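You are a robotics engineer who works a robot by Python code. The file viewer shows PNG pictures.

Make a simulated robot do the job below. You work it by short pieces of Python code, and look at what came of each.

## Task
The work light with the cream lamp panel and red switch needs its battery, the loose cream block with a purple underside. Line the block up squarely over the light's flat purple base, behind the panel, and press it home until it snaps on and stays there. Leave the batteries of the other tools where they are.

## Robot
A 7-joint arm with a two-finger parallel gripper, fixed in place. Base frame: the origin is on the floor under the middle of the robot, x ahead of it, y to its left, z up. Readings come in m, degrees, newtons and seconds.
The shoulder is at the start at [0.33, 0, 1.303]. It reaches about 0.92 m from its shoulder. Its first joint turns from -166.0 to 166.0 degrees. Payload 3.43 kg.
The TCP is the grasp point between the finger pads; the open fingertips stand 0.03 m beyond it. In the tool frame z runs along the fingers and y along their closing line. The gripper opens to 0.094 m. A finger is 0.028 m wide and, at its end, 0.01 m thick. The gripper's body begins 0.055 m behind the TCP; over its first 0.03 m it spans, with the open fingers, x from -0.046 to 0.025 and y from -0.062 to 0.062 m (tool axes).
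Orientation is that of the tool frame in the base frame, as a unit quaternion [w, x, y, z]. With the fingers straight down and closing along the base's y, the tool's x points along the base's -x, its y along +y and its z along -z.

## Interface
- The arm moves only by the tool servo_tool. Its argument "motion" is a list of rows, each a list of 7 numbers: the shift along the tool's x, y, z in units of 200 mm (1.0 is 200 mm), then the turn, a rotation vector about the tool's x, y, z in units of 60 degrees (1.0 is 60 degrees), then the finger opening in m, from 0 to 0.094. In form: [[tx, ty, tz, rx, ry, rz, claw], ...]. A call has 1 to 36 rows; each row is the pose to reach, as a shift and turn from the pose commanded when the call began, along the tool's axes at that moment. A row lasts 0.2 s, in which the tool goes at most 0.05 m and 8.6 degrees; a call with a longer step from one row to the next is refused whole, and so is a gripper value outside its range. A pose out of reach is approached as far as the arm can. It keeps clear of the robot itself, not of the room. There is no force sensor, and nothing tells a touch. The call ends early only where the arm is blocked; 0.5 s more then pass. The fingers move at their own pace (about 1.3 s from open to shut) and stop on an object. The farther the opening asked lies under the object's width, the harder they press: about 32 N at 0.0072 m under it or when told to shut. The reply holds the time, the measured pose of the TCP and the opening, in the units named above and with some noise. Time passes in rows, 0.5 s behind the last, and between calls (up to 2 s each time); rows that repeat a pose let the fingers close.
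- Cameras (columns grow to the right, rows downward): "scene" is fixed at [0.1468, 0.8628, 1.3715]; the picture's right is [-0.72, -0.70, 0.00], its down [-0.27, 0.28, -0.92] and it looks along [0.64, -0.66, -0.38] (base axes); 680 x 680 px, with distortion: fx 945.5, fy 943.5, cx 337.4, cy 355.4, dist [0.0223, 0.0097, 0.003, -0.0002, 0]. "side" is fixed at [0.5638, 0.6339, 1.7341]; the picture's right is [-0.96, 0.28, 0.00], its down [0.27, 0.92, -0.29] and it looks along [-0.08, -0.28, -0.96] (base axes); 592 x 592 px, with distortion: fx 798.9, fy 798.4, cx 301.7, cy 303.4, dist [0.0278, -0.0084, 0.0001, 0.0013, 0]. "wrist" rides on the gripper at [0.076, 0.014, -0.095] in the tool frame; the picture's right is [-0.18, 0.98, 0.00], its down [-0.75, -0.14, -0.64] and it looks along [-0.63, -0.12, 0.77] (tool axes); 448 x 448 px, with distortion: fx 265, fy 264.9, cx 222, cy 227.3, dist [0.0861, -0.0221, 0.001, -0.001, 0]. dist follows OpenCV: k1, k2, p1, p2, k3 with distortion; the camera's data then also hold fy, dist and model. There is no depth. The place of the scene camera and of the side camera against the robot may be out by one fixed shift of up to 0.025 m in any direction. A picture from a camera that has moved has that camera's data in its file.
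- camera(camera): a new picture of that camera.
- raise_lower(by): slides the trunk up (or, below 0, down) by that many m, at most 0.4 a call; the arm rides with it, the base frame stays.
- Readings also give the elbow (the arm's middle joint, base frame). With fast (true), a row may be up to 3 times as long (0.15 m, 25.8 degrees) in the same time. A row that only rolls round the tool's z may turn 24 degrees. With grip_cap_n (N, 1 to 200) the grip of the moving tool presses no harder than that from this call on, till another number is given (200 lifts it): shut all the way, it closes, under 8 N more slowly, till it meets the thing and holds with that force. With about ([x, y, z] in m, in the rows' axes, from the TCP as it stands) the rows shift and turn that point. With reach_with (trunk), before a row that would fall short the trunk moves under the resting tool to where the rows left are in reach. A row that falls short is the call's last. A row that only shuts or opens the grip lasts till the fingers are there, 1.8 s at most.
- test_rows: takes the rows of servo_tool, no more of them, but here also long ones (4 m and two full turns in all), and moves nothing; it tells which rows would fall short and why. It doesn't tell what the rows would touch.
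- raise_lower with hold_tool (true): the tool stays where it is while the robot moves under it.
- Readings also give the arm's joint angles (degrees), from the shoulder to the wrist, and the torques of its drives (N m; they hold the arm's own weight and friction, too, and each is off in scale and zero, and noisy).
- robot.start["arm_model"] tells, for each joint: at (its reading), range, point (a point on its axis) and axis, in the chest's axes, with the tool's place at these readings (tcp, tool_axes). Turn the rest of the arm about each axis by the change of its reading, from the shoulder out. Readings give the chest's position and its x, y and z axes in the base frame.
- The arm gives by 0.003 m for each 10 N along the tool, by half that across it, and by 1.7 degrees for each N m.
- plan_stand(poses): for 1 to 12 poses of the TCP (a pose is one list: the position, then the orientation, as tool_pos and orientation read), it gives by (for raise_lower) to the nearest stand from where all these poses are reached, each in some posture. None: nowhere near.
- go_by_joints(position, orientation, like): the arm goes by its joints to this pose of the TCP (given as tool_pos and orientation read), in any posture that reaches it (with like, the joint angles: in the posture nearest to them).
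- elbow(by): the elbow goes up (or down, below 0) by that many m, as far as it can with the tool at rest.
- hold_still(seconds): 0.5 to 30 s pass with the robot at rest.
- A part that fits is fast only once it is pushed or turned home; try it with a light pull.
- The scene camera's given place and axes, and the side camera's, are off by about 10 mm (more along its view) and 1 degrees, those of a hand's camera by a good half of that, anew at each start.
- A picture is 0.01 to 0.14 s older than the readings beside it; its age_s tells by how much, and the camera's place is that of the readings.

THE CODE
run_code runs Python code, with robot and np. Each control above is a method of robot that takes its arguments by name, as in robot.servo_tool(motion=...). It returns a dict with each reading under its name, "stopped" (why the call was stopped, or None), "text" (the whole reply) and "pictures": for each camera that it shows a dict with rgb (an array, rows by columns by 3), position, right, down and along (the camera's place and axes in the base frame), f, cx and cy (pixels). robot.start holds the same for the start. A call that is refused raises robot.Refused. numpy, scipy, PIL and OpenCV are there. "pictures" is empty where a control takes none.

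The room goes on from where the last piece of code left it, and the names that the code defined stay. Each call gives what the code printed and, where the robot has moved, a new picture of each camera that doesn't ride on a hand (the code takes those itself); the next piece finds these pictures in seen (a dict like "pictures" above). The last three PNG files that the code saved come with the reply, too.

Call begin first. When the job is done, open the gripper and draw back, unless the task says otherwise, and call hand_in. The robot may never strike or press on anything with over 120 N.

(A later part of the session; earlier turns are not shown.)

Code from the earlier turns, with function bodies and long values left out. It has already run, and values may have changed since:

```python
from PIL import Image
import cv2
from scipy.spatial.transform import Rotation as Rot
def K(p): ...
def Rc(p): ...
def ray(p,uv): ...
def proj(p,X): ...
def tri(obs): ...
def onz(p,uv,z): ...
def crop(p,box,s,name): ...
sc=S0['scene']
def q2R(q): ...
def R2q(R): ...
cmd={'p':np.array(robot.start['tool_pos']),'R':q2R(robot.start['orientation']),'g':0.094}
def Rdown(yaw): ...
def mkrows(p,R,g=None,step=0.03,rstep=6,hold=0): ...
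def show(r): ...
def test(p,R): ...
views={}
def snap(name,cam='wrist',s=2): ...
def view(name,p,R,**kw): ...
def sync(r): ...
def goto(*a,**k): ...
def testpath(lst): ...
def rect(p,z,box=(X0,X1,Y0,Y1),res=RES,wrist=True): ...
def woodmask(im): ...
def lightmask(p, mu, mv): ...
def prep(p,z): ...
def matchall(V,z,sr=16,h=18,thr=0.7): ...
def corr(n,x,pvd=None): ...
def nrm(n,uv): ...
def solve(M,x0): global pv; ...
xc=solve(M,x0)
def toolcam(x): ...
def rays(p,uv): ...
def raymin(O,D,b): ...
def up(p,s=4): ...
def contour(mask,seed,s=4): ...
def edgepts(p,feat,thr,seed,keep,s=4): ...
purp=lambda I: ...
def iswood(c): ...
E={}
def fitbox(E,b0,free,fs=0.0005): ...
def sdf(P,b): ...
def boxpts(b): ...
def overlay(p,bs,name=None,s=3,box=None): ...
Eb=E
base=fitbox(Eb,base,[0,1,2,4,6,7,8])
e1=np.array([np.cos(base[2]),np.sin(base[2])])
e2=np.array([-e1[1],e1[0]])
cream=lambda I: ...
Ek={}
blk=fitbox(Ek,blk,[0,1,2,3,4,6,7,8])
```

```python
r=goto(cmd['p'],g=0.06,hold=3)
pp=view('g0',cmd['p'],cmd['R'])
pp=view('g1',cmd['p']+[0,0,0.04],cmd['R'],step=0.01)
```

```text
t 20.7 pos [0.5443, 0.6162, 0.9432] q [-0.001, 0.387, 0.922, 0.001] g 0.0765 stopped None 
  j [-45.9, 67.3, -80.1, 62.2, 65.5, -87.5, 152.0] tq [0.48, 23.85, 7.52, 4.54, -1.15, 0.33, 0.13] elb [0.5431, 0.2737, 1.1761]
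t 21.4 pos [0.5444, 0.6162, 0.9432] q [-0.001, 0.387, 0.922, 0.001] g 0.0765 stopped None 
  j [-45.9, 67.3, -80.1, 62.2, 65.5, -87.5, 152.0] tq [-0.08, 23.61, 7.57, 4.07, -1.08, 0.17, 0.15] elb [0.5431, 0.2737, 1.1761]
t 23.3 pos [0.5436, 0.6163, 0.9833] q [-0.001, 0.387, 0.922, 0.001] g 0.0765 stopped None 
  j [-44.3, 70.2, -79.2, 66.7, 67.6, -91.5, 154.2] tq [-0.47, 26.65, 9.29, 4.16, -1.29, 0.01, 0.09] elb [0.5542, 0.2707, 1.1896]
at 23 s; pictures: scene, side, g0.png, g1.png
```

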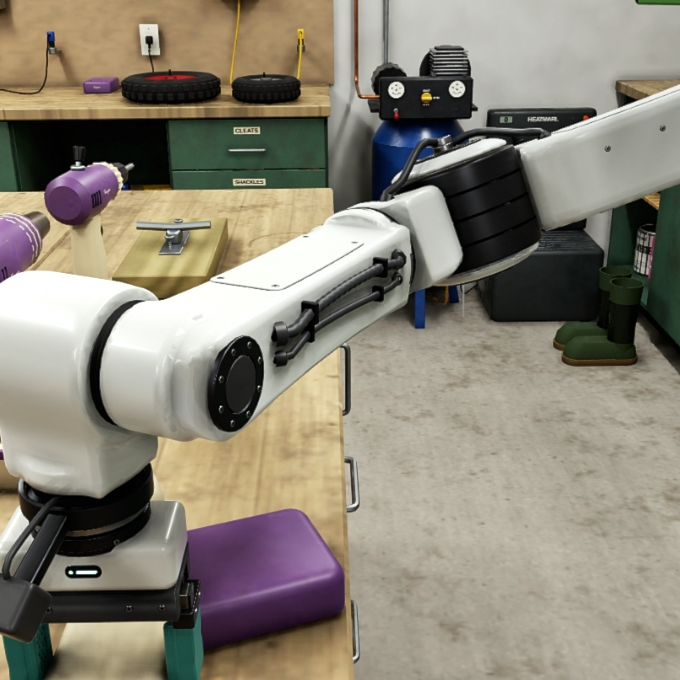

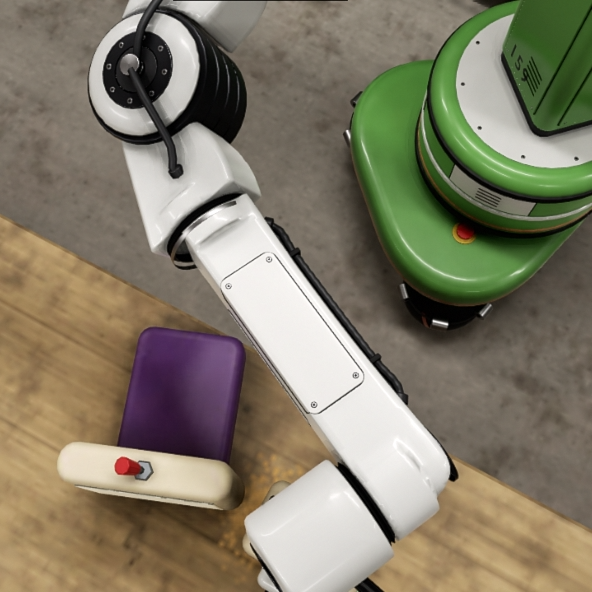

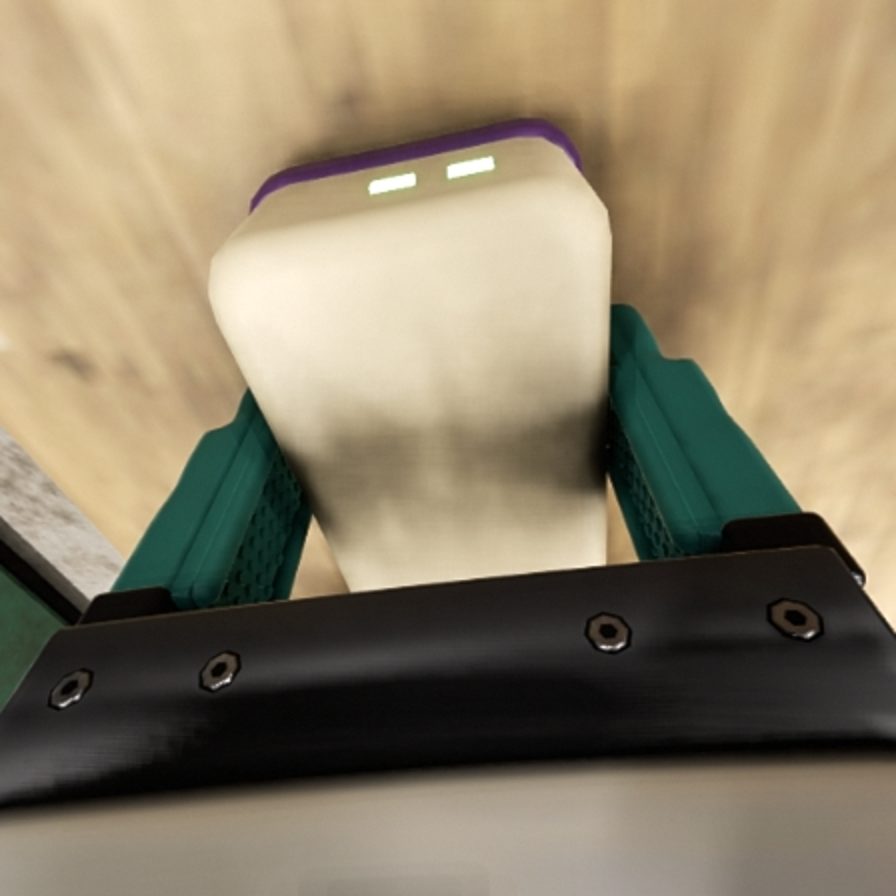

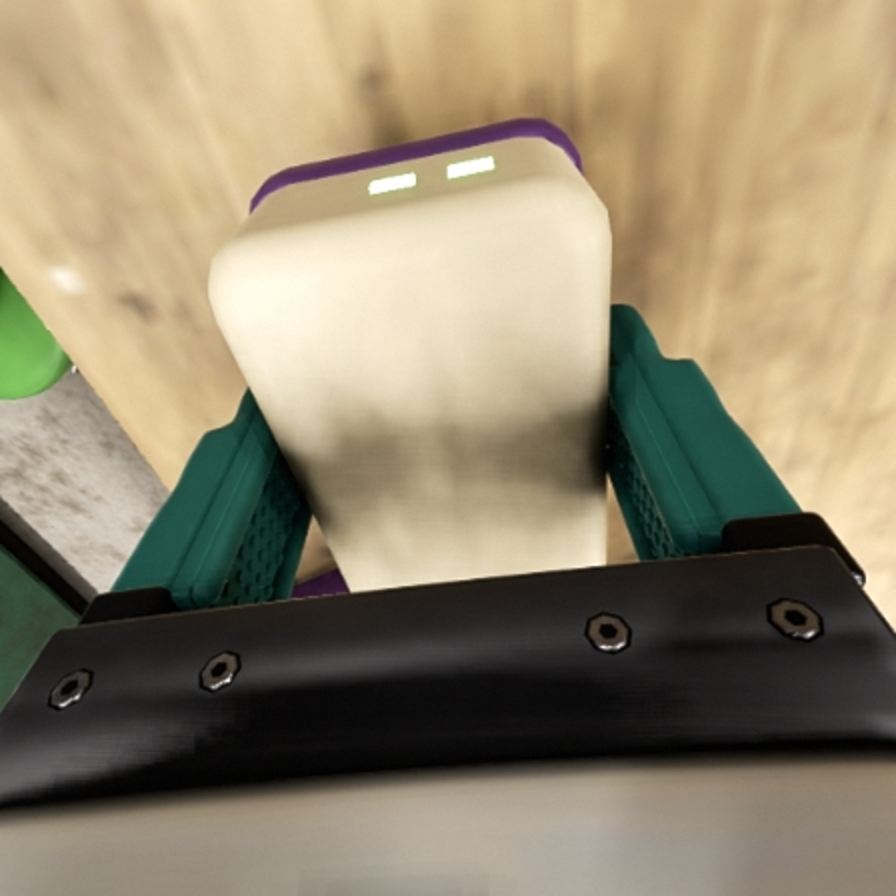

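```python
goto([0.542,0.6168,1.11],step=0.02)
goto([0.54,0.50,1.12],Rdown(0),step=0.02,rstep=4)
view('g2',[0.56,0.44,1.12],Rdown(65.6),step=0.02,rstep=4)
```

```text
t 25.1 pos [0.543, 0.6165, 1.109] q [-0.001, 0.387, 0.922, 0.001] g 0.0765 stopped None 
  j [-43.3, 79.3, -73.3, 72.2, 74.4, -102.1, 157.7] tq [-0.76, 26.07, 9.62, 3.44, -1.35, 0.09, 0.05] elb [0.5715, 0.2787, 1.2551]
t 28.0 pos [0.5399, 0.5004, 1.1205] q [-0.001, 0.002, 1.0, 0.001] g 0.0765 stopped None 
  j [-22.7, 84.9, -83.4, 105.3, 86.7, -97.5, 127.6] tq [0.19, 20.73, 11.25, 1.11, -1.34, 0.09, 0.04] elb [0.6554, 0.1782, 1.2813]
t 31.9 pos [0.5601, 0.4395, 1.1178] q [0.0, -0.541, 0.841, 0.0] g 0.0765 stopped None 
  j [-13.1, 84.7, -84.0, 115.7, 87.9, -97.6, 62.9] tq [-0.69, 20.04, 11.86, 1.17, -1.27, -0.04, 0.13] elb [0.6817, 0.1203, 1.2805]
at 32 s; pictures: scene, side, g2.png
```

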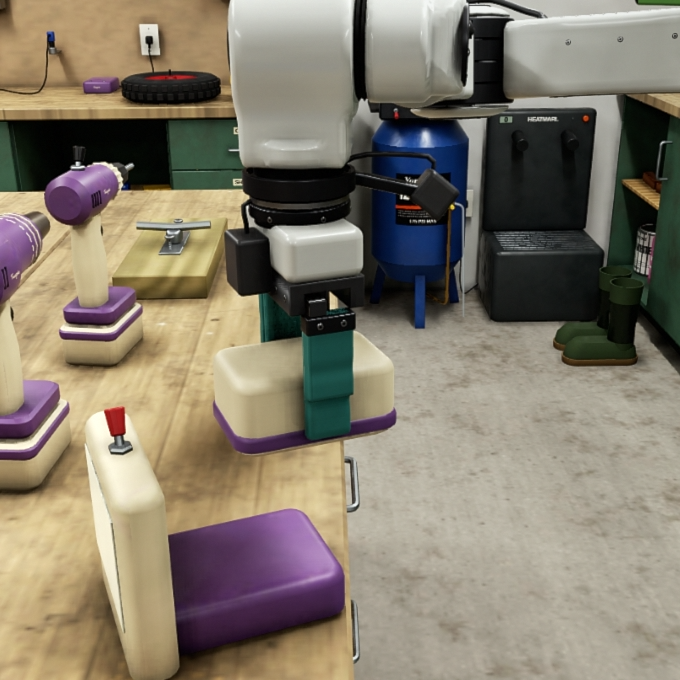

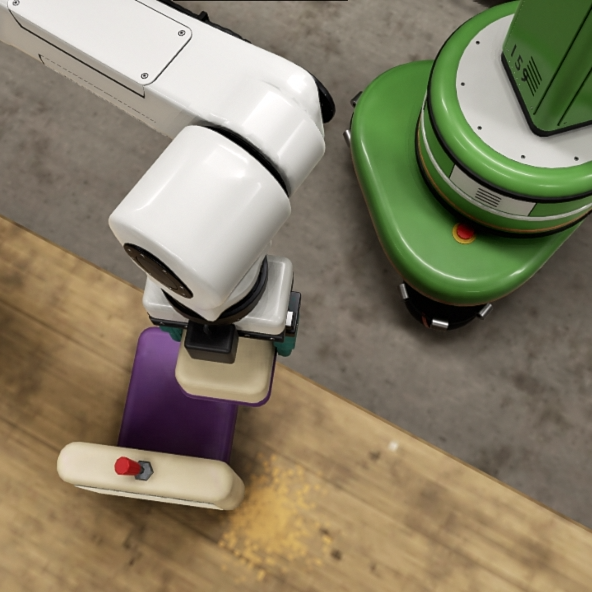

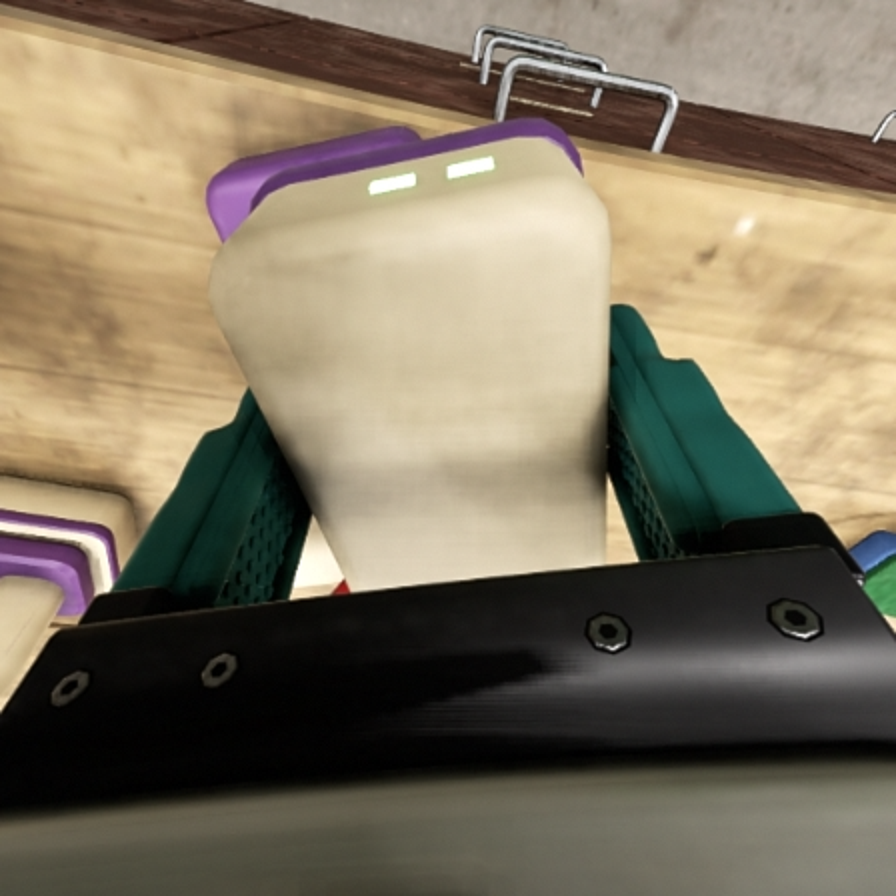

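```python
yawB=np.degrees(base[2]); tgt=base[:2]+e1*0.002
print(tgt,yawB)
goto(list(tgt-e1*0.012)+[1.11],Rdown(yawB),step=0.02)
goto(list(tgt-e1*0.006)+[1.04],step=0.015)
pp=view('g3',list(tgt)+[0.997],Rdown(yawB),step=0.01)
def fixed(tag):
    for cam,k in(('scene','sc'),('side','sd')):
        views[k+tag]=robot.camera(camera=cam)['pictures'][cam]
fixed('3')
held=blk.copy(); held[:2]=tgt; held[2]=base[2]; held[5:7]+=0.997-0.943
overlay(corr('sc3',xc),[base,held],'a.png',s=3,box=(60,380,400,680));
overlay(corr('g3',xc),[base,held],'g3.png',s=2);
```

```text
[0.6286 0.4457] 65.63494130289708
t 33.2 pos [0.6225, 0.4343, 1.1091] q [0.0, -0.539, 0.842, 0.0] g 0.0765 stopped None 
  j [-9.5, 84.6, -84.7, 109.4, 86.7, -96.8, 53.1] tq [-0.43, 20.87, 11.62, 2.02, -1.32, -0.07, 0.16] elb [0.6879, 0.0985, 1.2774]
t 35.4 pos [0.626, 0.4395, 1.0398] q [0.0, -0.539, 0.842, 0.0] g 0.0765 stopped None 
  j [-9.8, 79.4, -91.3, 106.9, 79.6, -91.8, 51.3] tq [-0.76, 21.18, 11.81, 2.01, -1.17, -0.06, 0.09] elb [0.6842, 0.0978, 1.243]
t 36.9 pos [0.6271, 0.4457, 0.9967] q [0.0, -0.539, 0.842, 0.0] g 0.0765 stopped None 
  j [-11.0, 76.2, -95.0, 103.4, 75.5, -88.5, 49.9] tq [0.12, 21.26, 11.76, 3.3, -1.24, -0.06, 0.16] elb [0.6741, 0.1067, 1.2184]
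at 37 s; pictures: scene, side, a.png, g3.png
```

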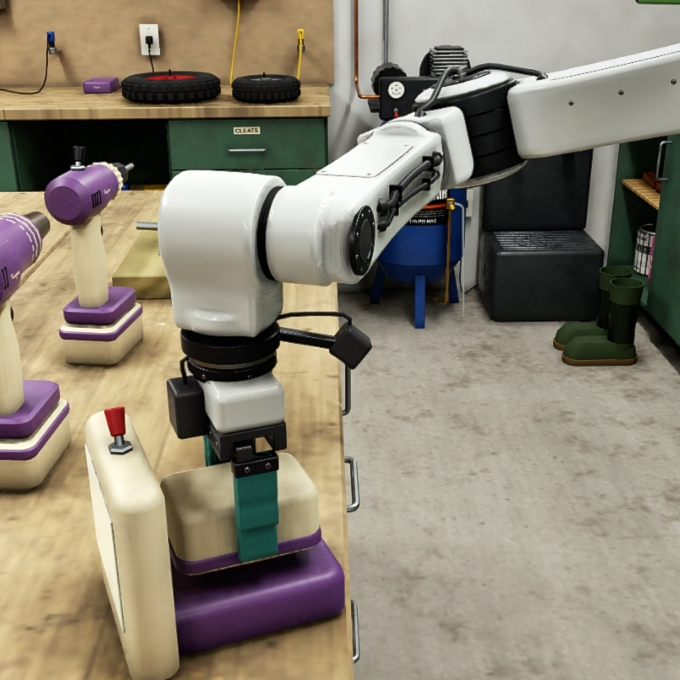

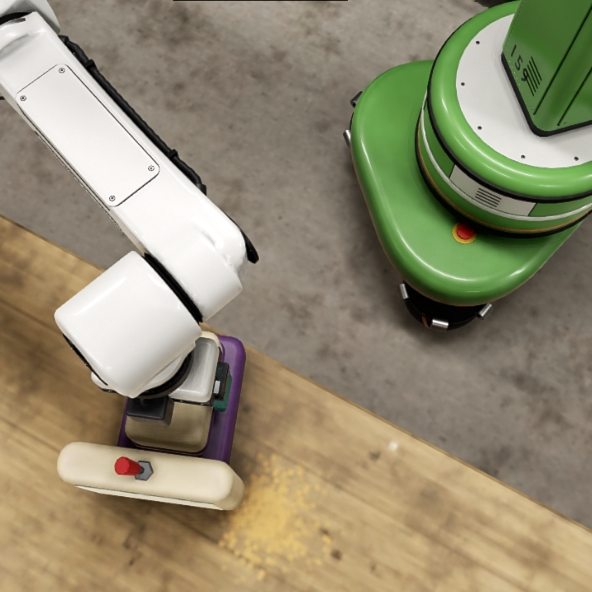

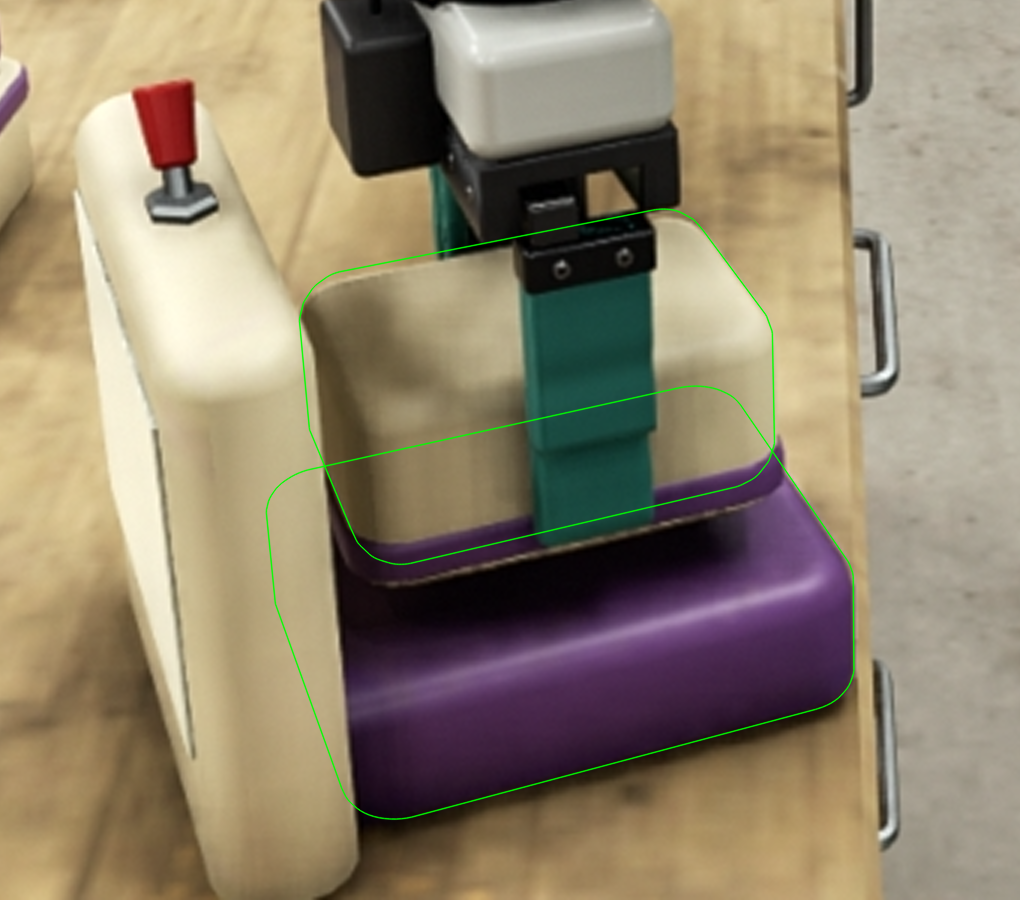

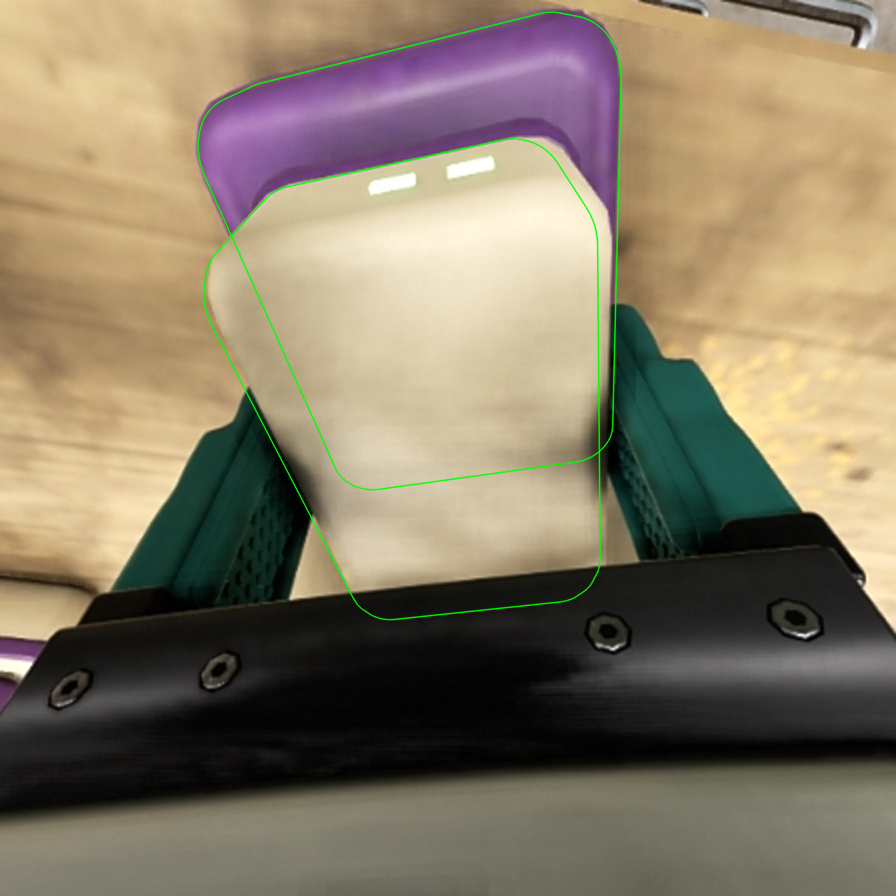

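```python
tgt2=tgt-e2*0.001
Rp=Rdown(yawB+0.3)
def avgpos(n=4):
    P=[];T=[]
    for i in range(n):
        r=robot.hold_still(seconds=0.5);P.append(r['tool_pos']);T.append(r['joint torques'])
    return np.mean(P,0),np.mean(T,0),r
for z in (0.988,0.983,0.980,0.977):
    goto(list(tgt2)+[z],Rp,step=0.003,quiet=True)
    P_,T_,r=avgpos(3); print(z,P_,'defl %.1f'%((P_[2]-z)*1e3),T_,r['grip_width'],r['orientation'])
snap('p0'); fixed('4'); crop(views['sc4'],(60,380,400,680),3,'a.png')
```

```text
0.988 [0.6282 0.4442 0.9884] defl 0.4 [-0.1533 20.68   11.4933  2.9833 -1.3067  0.0033  0.12  ] 0.0765 [-0.001, -0.543, 0.84, 0.0]
0.983 [0.6289 0.4437 0.9828] defl -0.2 [-0.4033 20.29   10.6567  3.2933 -1.01   -0.2033  0.1367] 0.0765 [-0.001, -0.544, 0.839, 0.0]
0.98 [0.629  0.4434 0.9828] defl 2.8 [-0.0167 17.95    8.71    1.4    -1.1     0.13    0.17  ] 0.0765 [-0.001, -0.544, 0.839, 0.0]
0.977 [0.629  0.4434 0.9827] defl 5.7 [-0.4567 15.4033  6.1033  1.6133 -0.5467  0.0667  0.2533] 0.0765 [0.0, -0.544, 0.839, 0.0]
at 46 s; pictures: scene, side, p0.png, a.png
```

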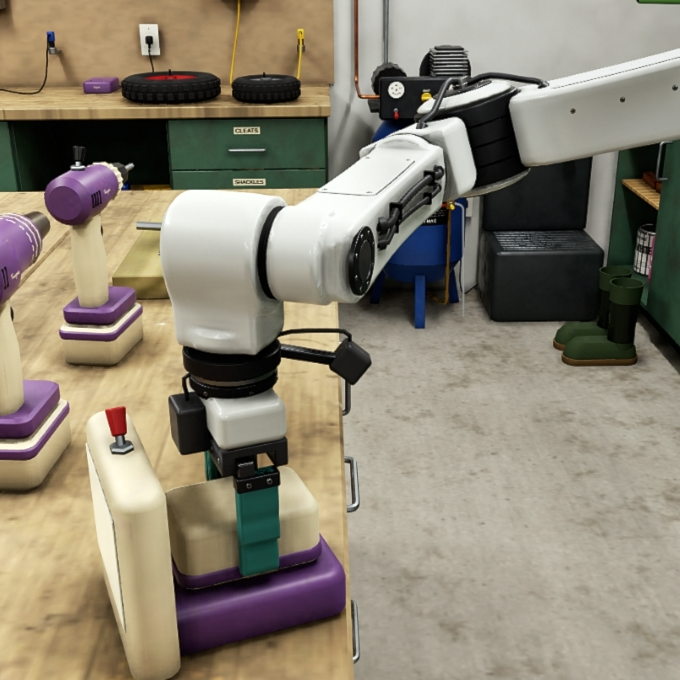

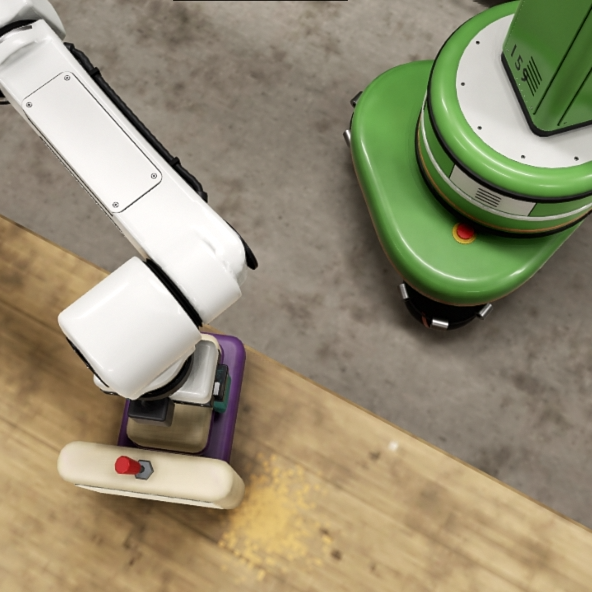

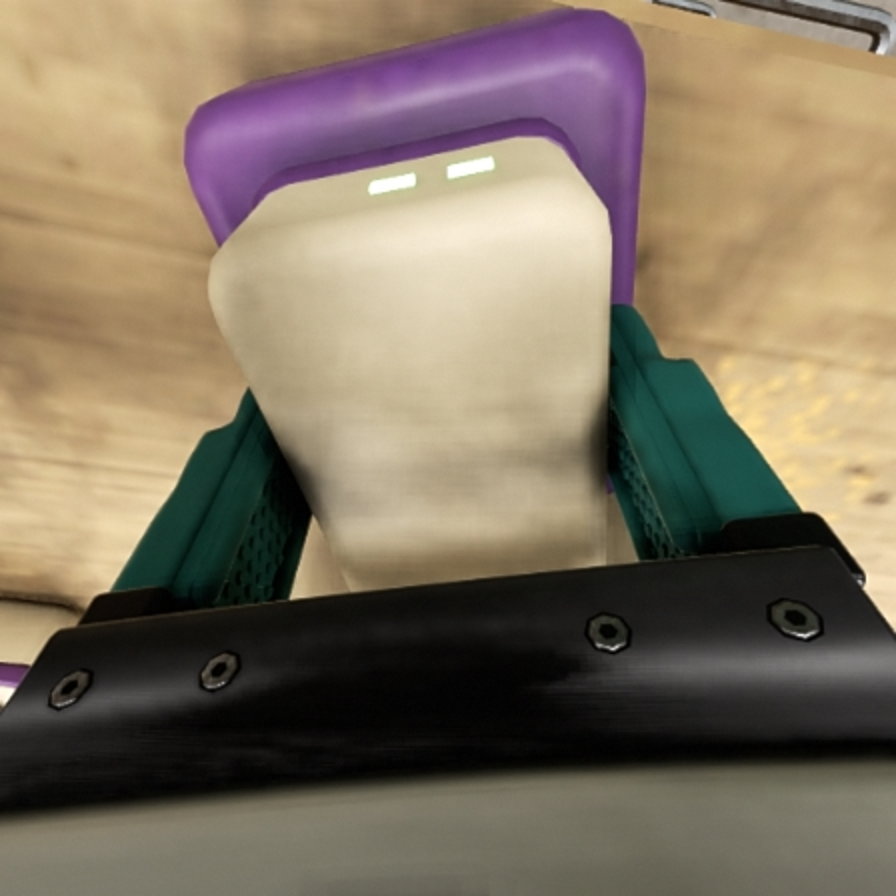

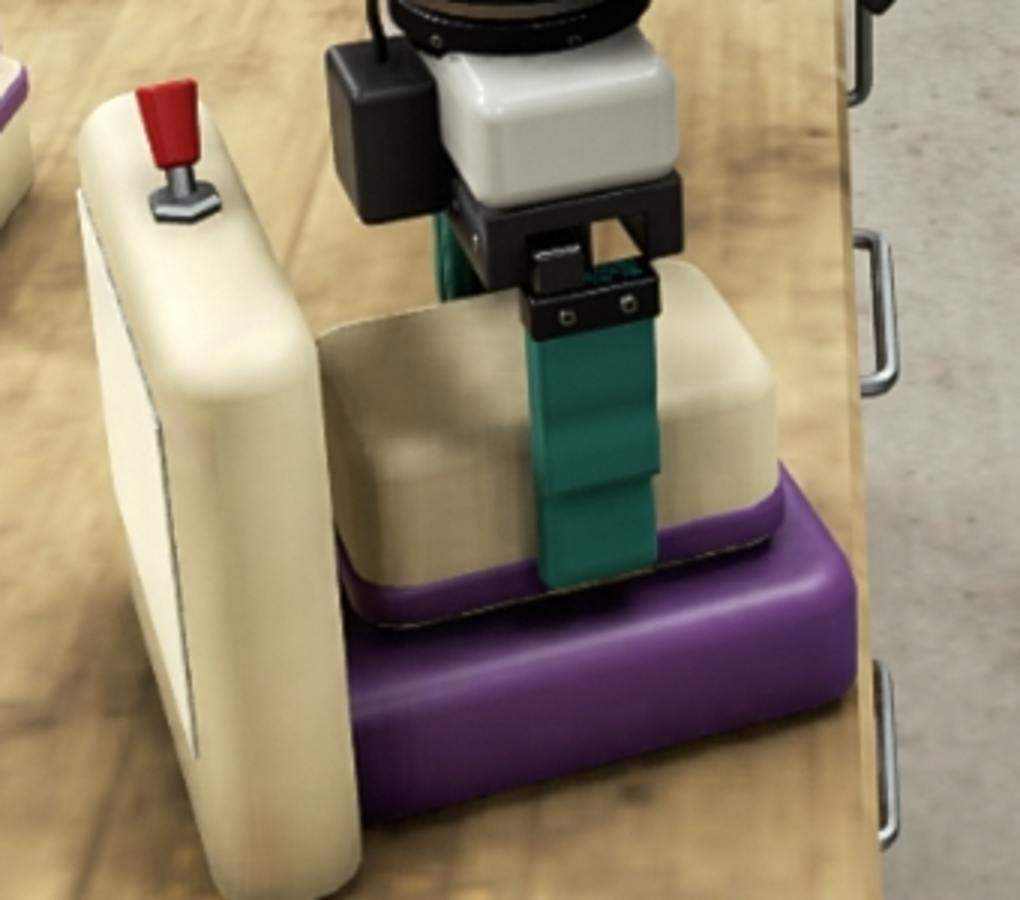

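```python
for z in (0.974,0.971):
    goto(list(tgt2)+[z],Rp,step=0.003,quiet=True)
    P_,T_,r=avgpos(3); print(z,P_,'defl %.1f'%((P_[2]-z)*1e3),T_,r['grip_width'],r['orientation'])
snap('p1'); fixed('5'); crop(views['sc5'],(60,380,400,680),3,'a.png')
```

```text
0.974 [0.629  0.4434 0.9827] defl 8.7 [-0.1633 13.21    4.2433  0.82   -0.4033  0.4367  0.1067] 0.0765 [0.0, -0.544, 0.839, 0.0]
0.971 [0.629  0.4435 0.9827] defl 11.7 [-0.48   11.0467  2.1767 -0.0067 -0.29    0.5967  0.1333] 0.0765 [0.0, -0.544, 0.839, 0.001]
at 51 s; pictures: scene, side, p1.png, a.png
```

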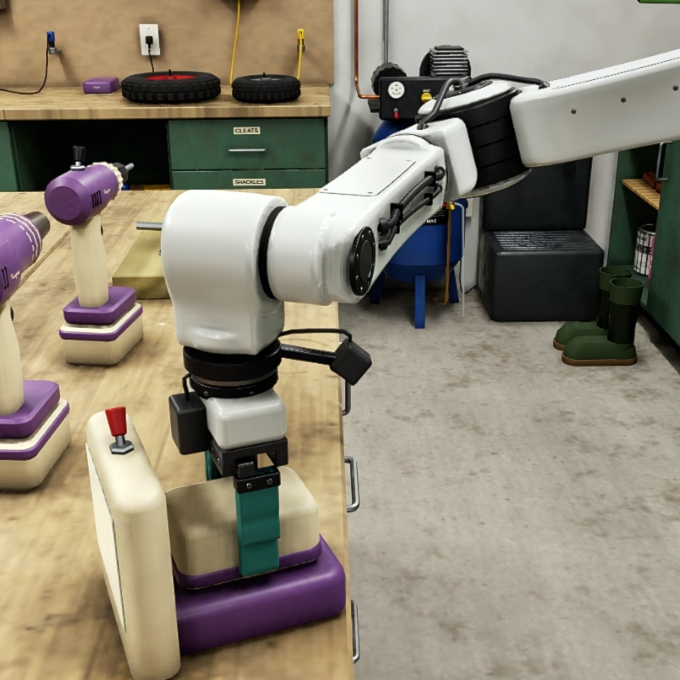

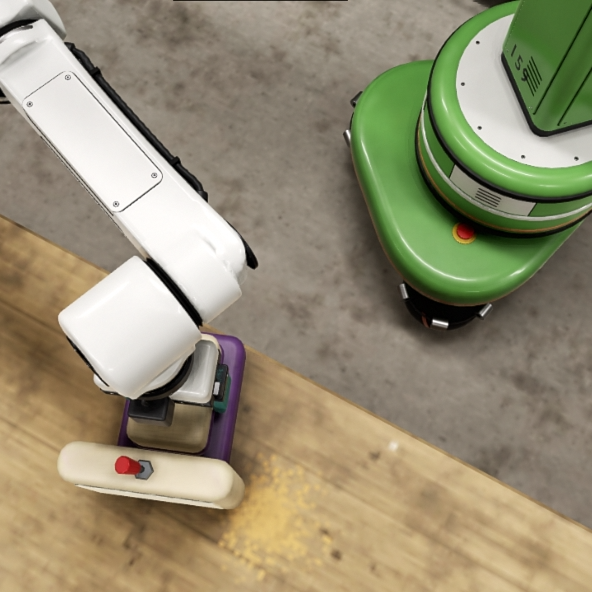

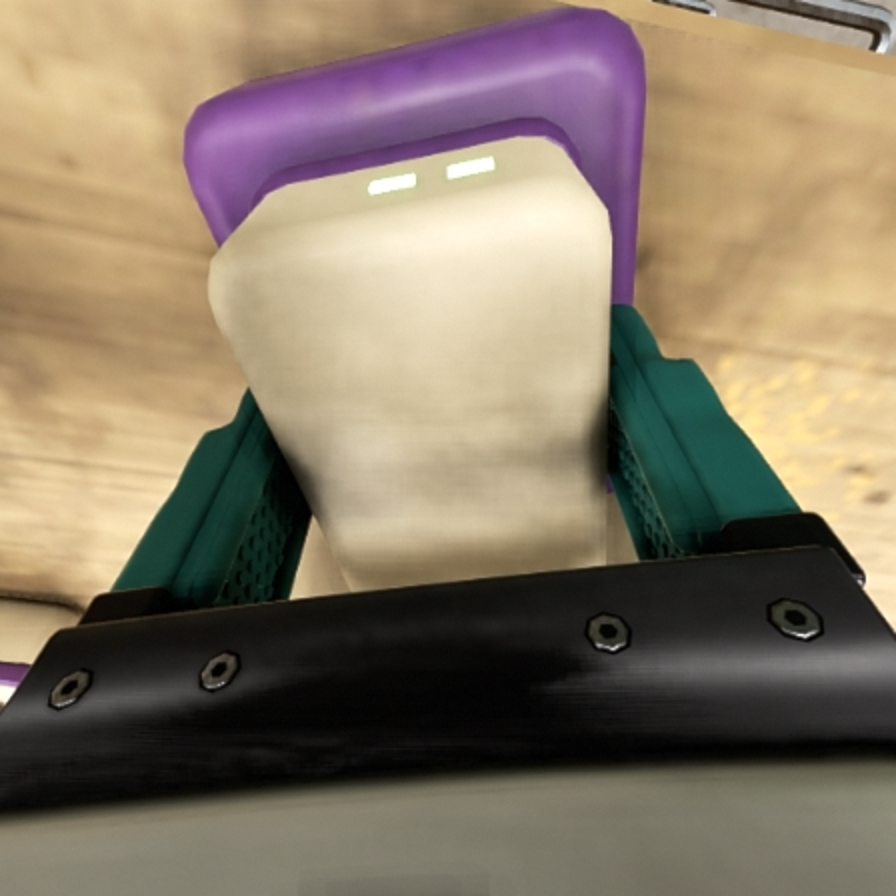

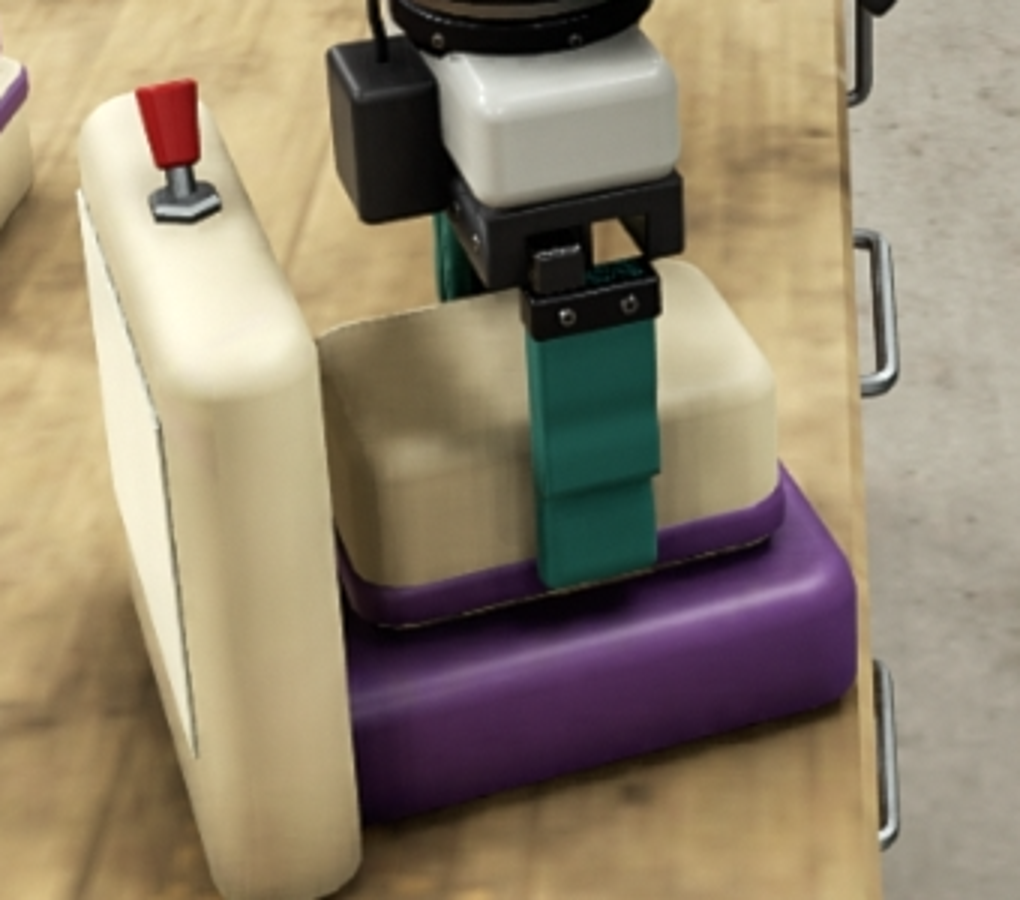

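```python
for z in (0.983,0.989):
    goto(list(tgt2)+[z],Rp,step=0.003,quiet=True)
    P_,T_,r=avgpos(3); print(z,P_,'defl %.1f'%((P_[2]-z)*1e3),T_,r['grip_width'],r['orientation'])
snap('p2'); fixed('6'); crop(views['sc6'],(60,380,400,680),3,'a.png')
def shift(a,b,box,sr=12):
    A=cv2.cvtColor(a['rgb'],cv2.COLOR_RGB2GRAY).astype(np.float32);B=cv2.cvtColor(b['rgb'],cv2.COLOR_RGB2GRAY).astype(np.float32)
    x0,y0,x1,y1=box; f=lambda I:cv2.resize(I,None,fx=5,fy=5,interpolation=cv2.INTER_CUBIC)
    c=cv2.matchTemplate(f(B[y0-sr:y1+sr,x0-sr:x1+sr]),f(A[y0:y1,x0:x1]),cv2.TM_CCOEFF_NORMED); k=np.unravel_index(c.argmax(),c.shape)
    return round(k[1]/5-sr,1),round(k[0]/5-sr,1),round(float(c[k]),2)
for n in ('sc3','sc4','sc5','sc6'):
    print(n,'switch',shift(views['sc3'],views[n],(100,402,136,458)),'corner',shift(views['sc3'],views[n],(320,570,350,622)))
```

```text
0.983 [0.6291 0.4436 0.9827] defl -0.3 [-0.0467 20.4567 11.1933  2.5367 -1.3367 -0.0133  0.1567] 0.0765 [0.0, -0.544, 0.839, 0.001]
0.989 [0.6272 0.4441 0.9859] defl -3.1 [-0.21   23.1433 13.8867  3.7333 -1.8633  0.2     0.1267] 0.0765 [-0.004, -0.543, 0.84, -0.002]
sc3 switch (np.float64(0.0), np.float64(0.0), 1.0) corner (np.float64(0.0), np.float64(0.0), 1.0)
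sc4 switch (np.float64(1.0), np.float64(-0.2), 1.0) corner (np.float64(0.8), np.float64(-0.2), 0.99)
sc5 switch (np.float64(1.0), np.float64(-0.2), 1.0) corner (np.float64(0.8), np.float64(-0.2), 0.99)
sc6 switch (np.float64(-2.2), np.float64(0.2), 0.98) corner (np.float64(4.2), np.float64(-6.8), 0.87)
at 56 s; pictures: scene, side, p2.png, a.png
```

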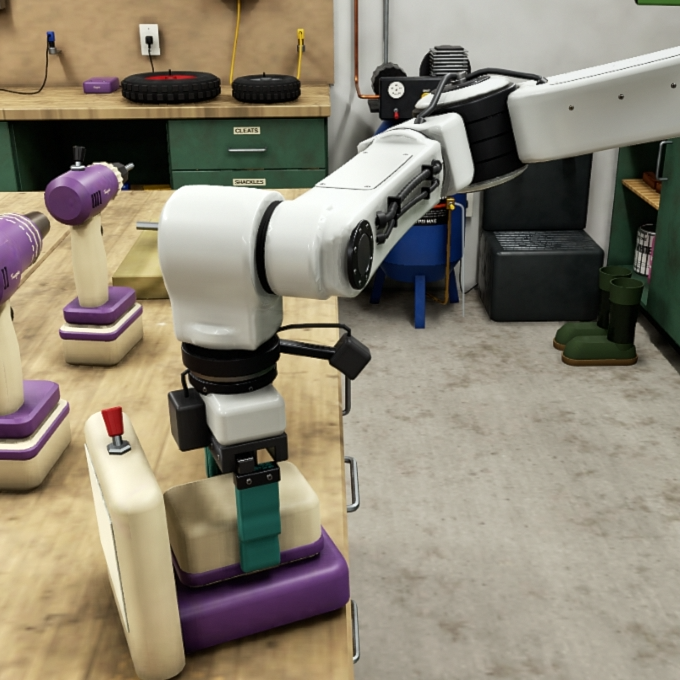

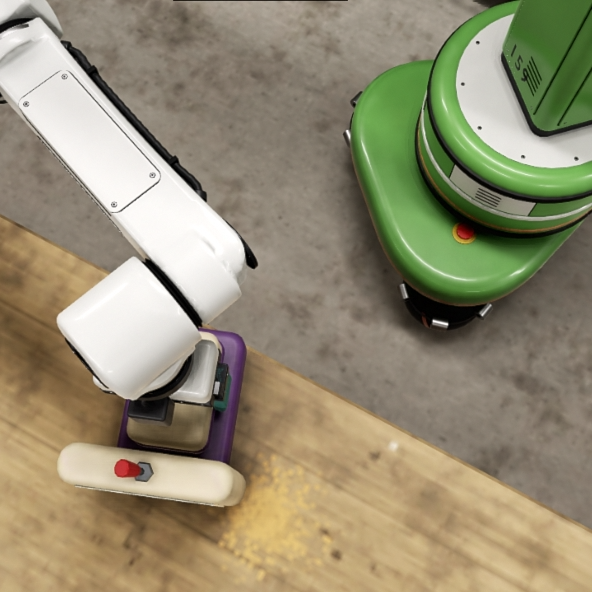

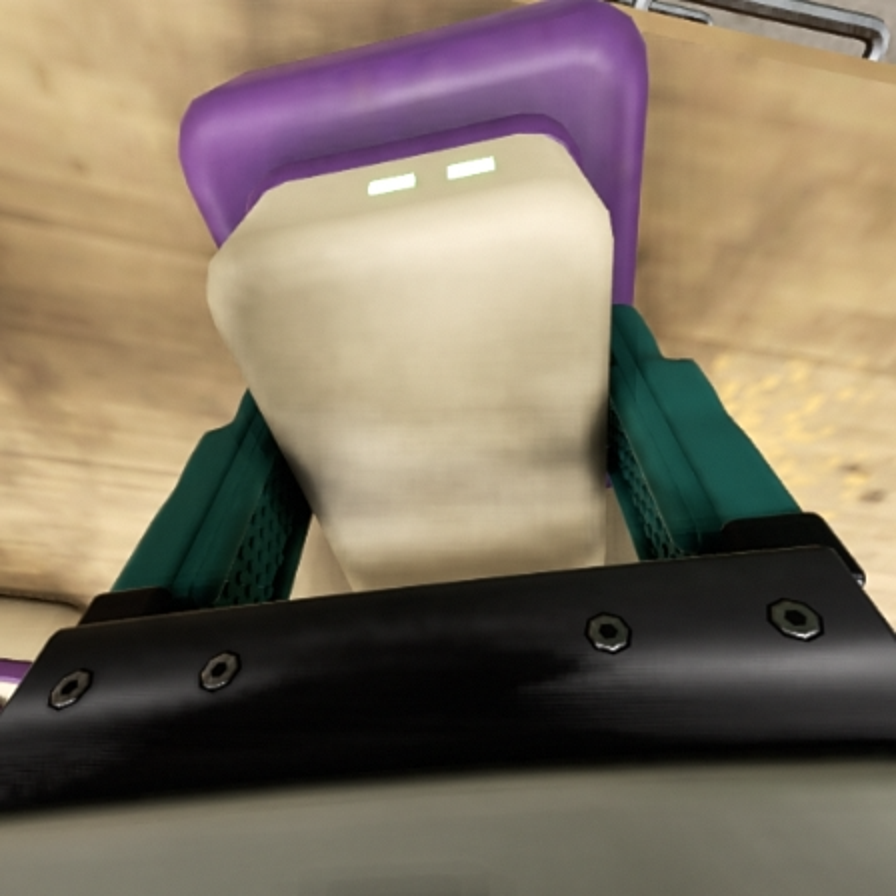

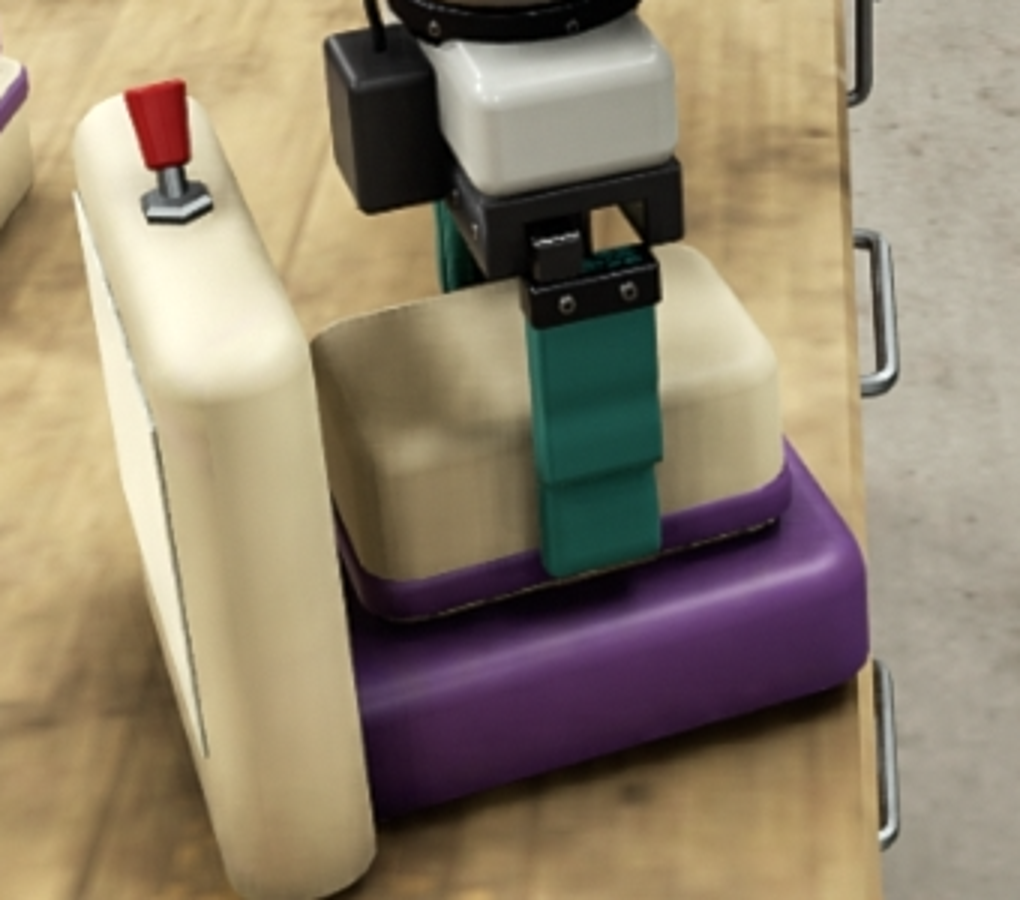

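```python
for z in (0.983,0.976,0.9825):
    goto(list(tgt2)+[z],Rp,step=0.002,quiet=True)
    P_,T_,r=avgpos(2); print(z,P_,'defl %.1f'%((P_[2]-z)*1e3),T_,r['grip_width'],r['orientation'])
goto(cmd['p'],g=0.094,hold=4)
snap('p3'); fixed('7'); crop(views['sc7'],(60,380,400,680),3,'a.png')
n='sc7';print(n,'switch',shift(views['sc3'],views[n],(100,402,136,458)),'corner',shift(views['sc3'],views[n],(320,570,350,622)))
```

```text
0.983 [0.6278 0.4443 0.9827] defl -0.3 [-0.815 19.815 10.73   2.805 -0.84  -0.16   0.12 ] 0.0765 [0.002, -0.543, 0.84, 0.003]
0.976 [0.6278 0.4443 0.9826] defl 6.6 [-0.875 15.39   6.46   1.055 -0.885  0.535  0.12 ] 0.0765 [0.002, -0.543, 0.84, 0.003]
0.9825 [0.6276 0.445  0.9829] defl 0.4 [-1.485 18.52  10.26   2.76  -0.965  0.415 -0.015] 0.0765 [0.002, -0.542, 0.84, 0.003]
t 63.5 pos [0.628, 0.4452, 0.9827] q [-0.002, -0.542, 0.84, 0.001] g 0.0939 stopped None 
  j [-10.9, 75.0, -95.9, 102.5, 74.3, -87.5, 48.9] tq [-0.03, 19.03, 9.72, 2.75, -1.04, 0.0, 0.14] elb [0.6731, 0.1048, 1.211]
sc7 switch (np.float64(1.4), np.float64(-0.2), 1.0) corner (np.float64(1.0), np.float64(0.4), 0.99)
at 64 s; pictures: scene, side, p3.png, a.png
```

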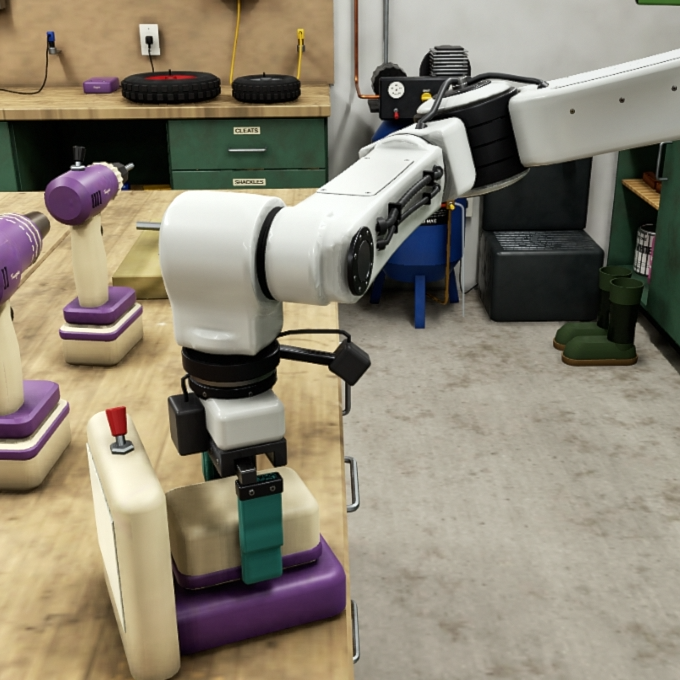

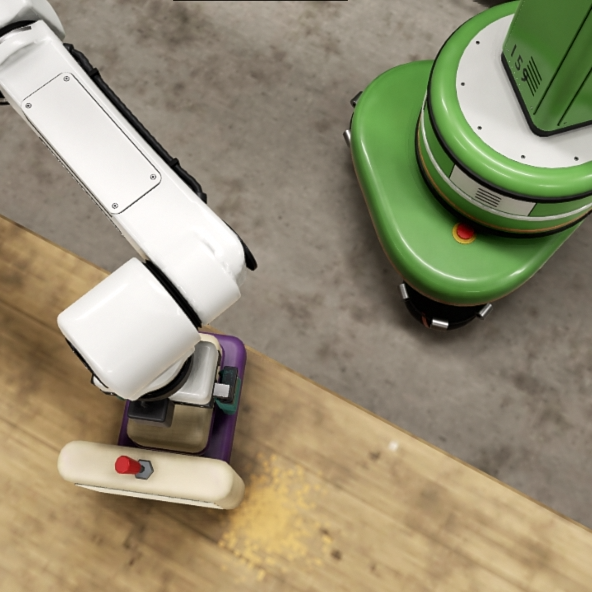

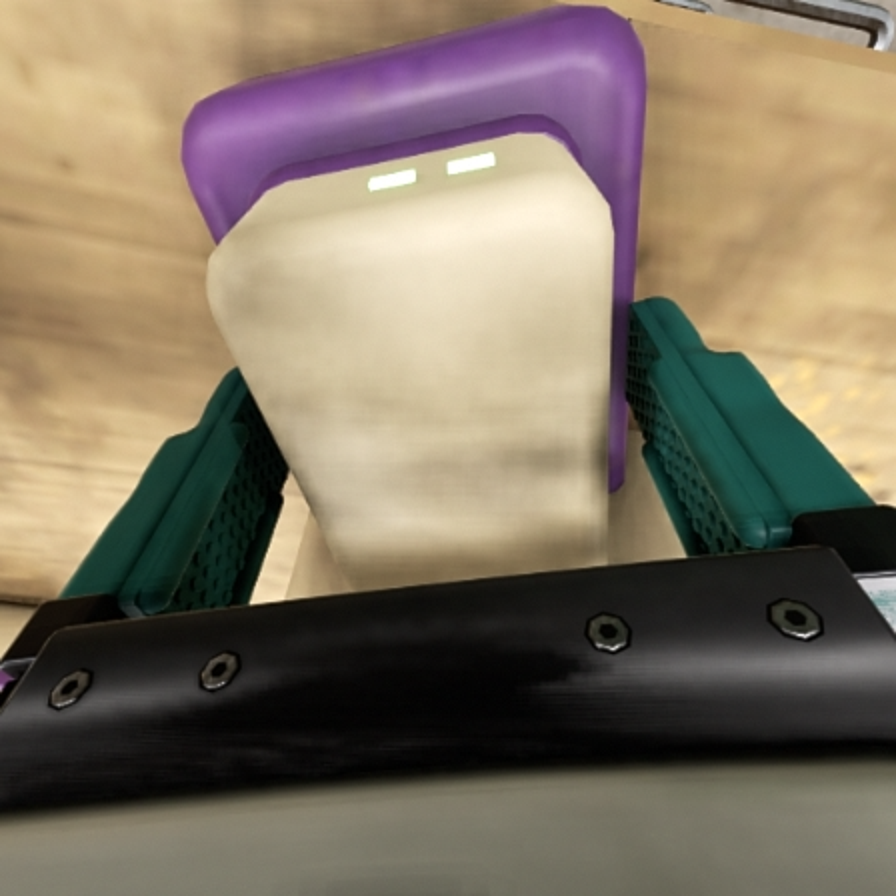

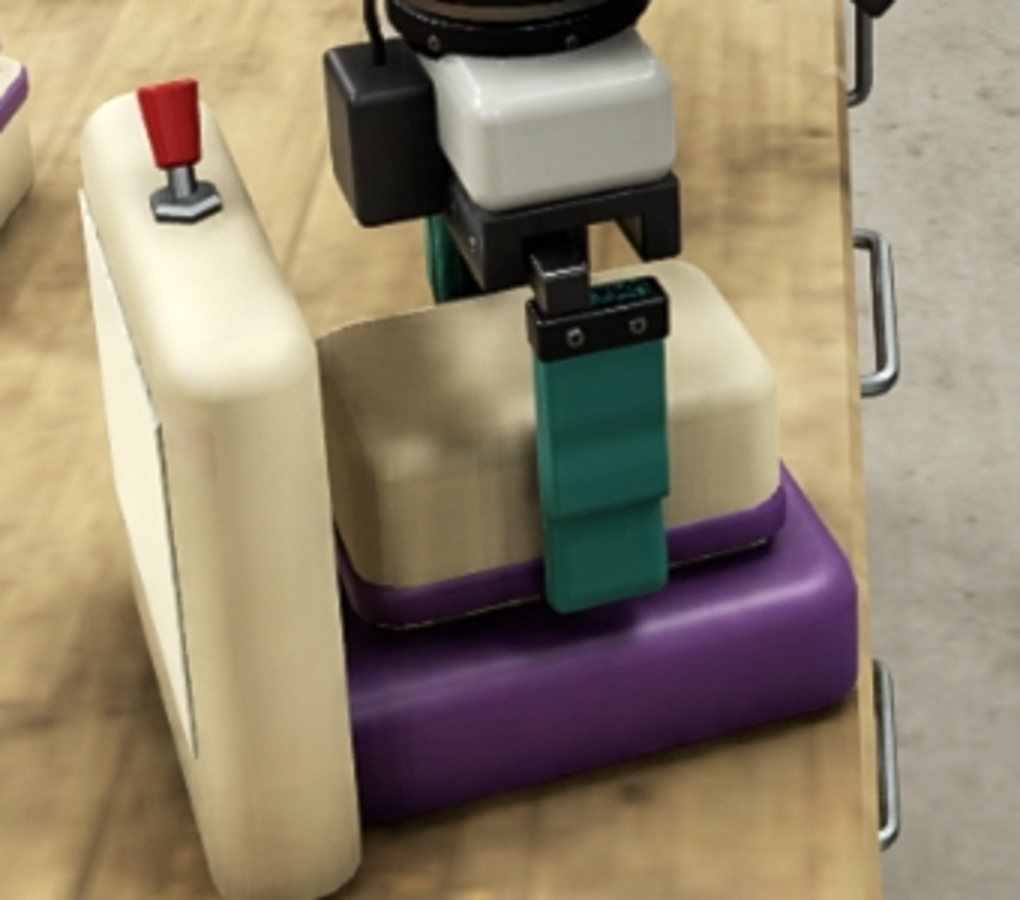

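```python
goto(list(tgt2-e1*0.008)+[1.05],step=0.015,quiet=True)
goto(list(tgt2-e1*0.03)+[1.14],step=0.025,quiet=True)
view('f1',[0.60,0.40,1.18],Rp)
goto([0.575,0.32,1.195],Rdown(40))
robot.hold_still(seconds=3)
fixed('8'); crop(views['sc8'],(60,380,400,680),3,'a.png'); crop(views['sd8'],(30,290,330,540),3,'b.png')
print('drills',shift(sc,views['sc8'],(50,150,145,365)),shift(sc,views['sc8'],(13,380,70,490)))
```

```text
t 67.8 pos [0.6001, 0.3995, 1.1814] q [-0.001, -0.542, 0.841, 0.001] g 0.0939 stopped None 
  j [-5.4, 91.8, -79.9, 117.7, 96.4, -97.9, 58.1] tq [0.02, 17.33, 9.91, 0.16, -1.01, -0.04, 0.11] elb [0.6964, 0.0721, 1.3393]
t 69.2 pos [0.5734, 0.3191, 1.1934] q [-0.001, -0.343, 0.939, 0.002] g 0.0939 stopped None 
  j [5.3, 94.2, -76.2, 133.2, 102.5, -96.8, 89.1] tq [0.21, 16.24, 9.18, -0.6, -0.94, 0.14, 0.14] elb [0.7017, 0.0026, 1.3515]
drills (np.float64(0.0), np.float64(0.0), 1.0) (np.float64(0.0), np.float64(0.0), 1.0)
at 72 s; pictures: scene, side, f1.png, a.png, b.png
```

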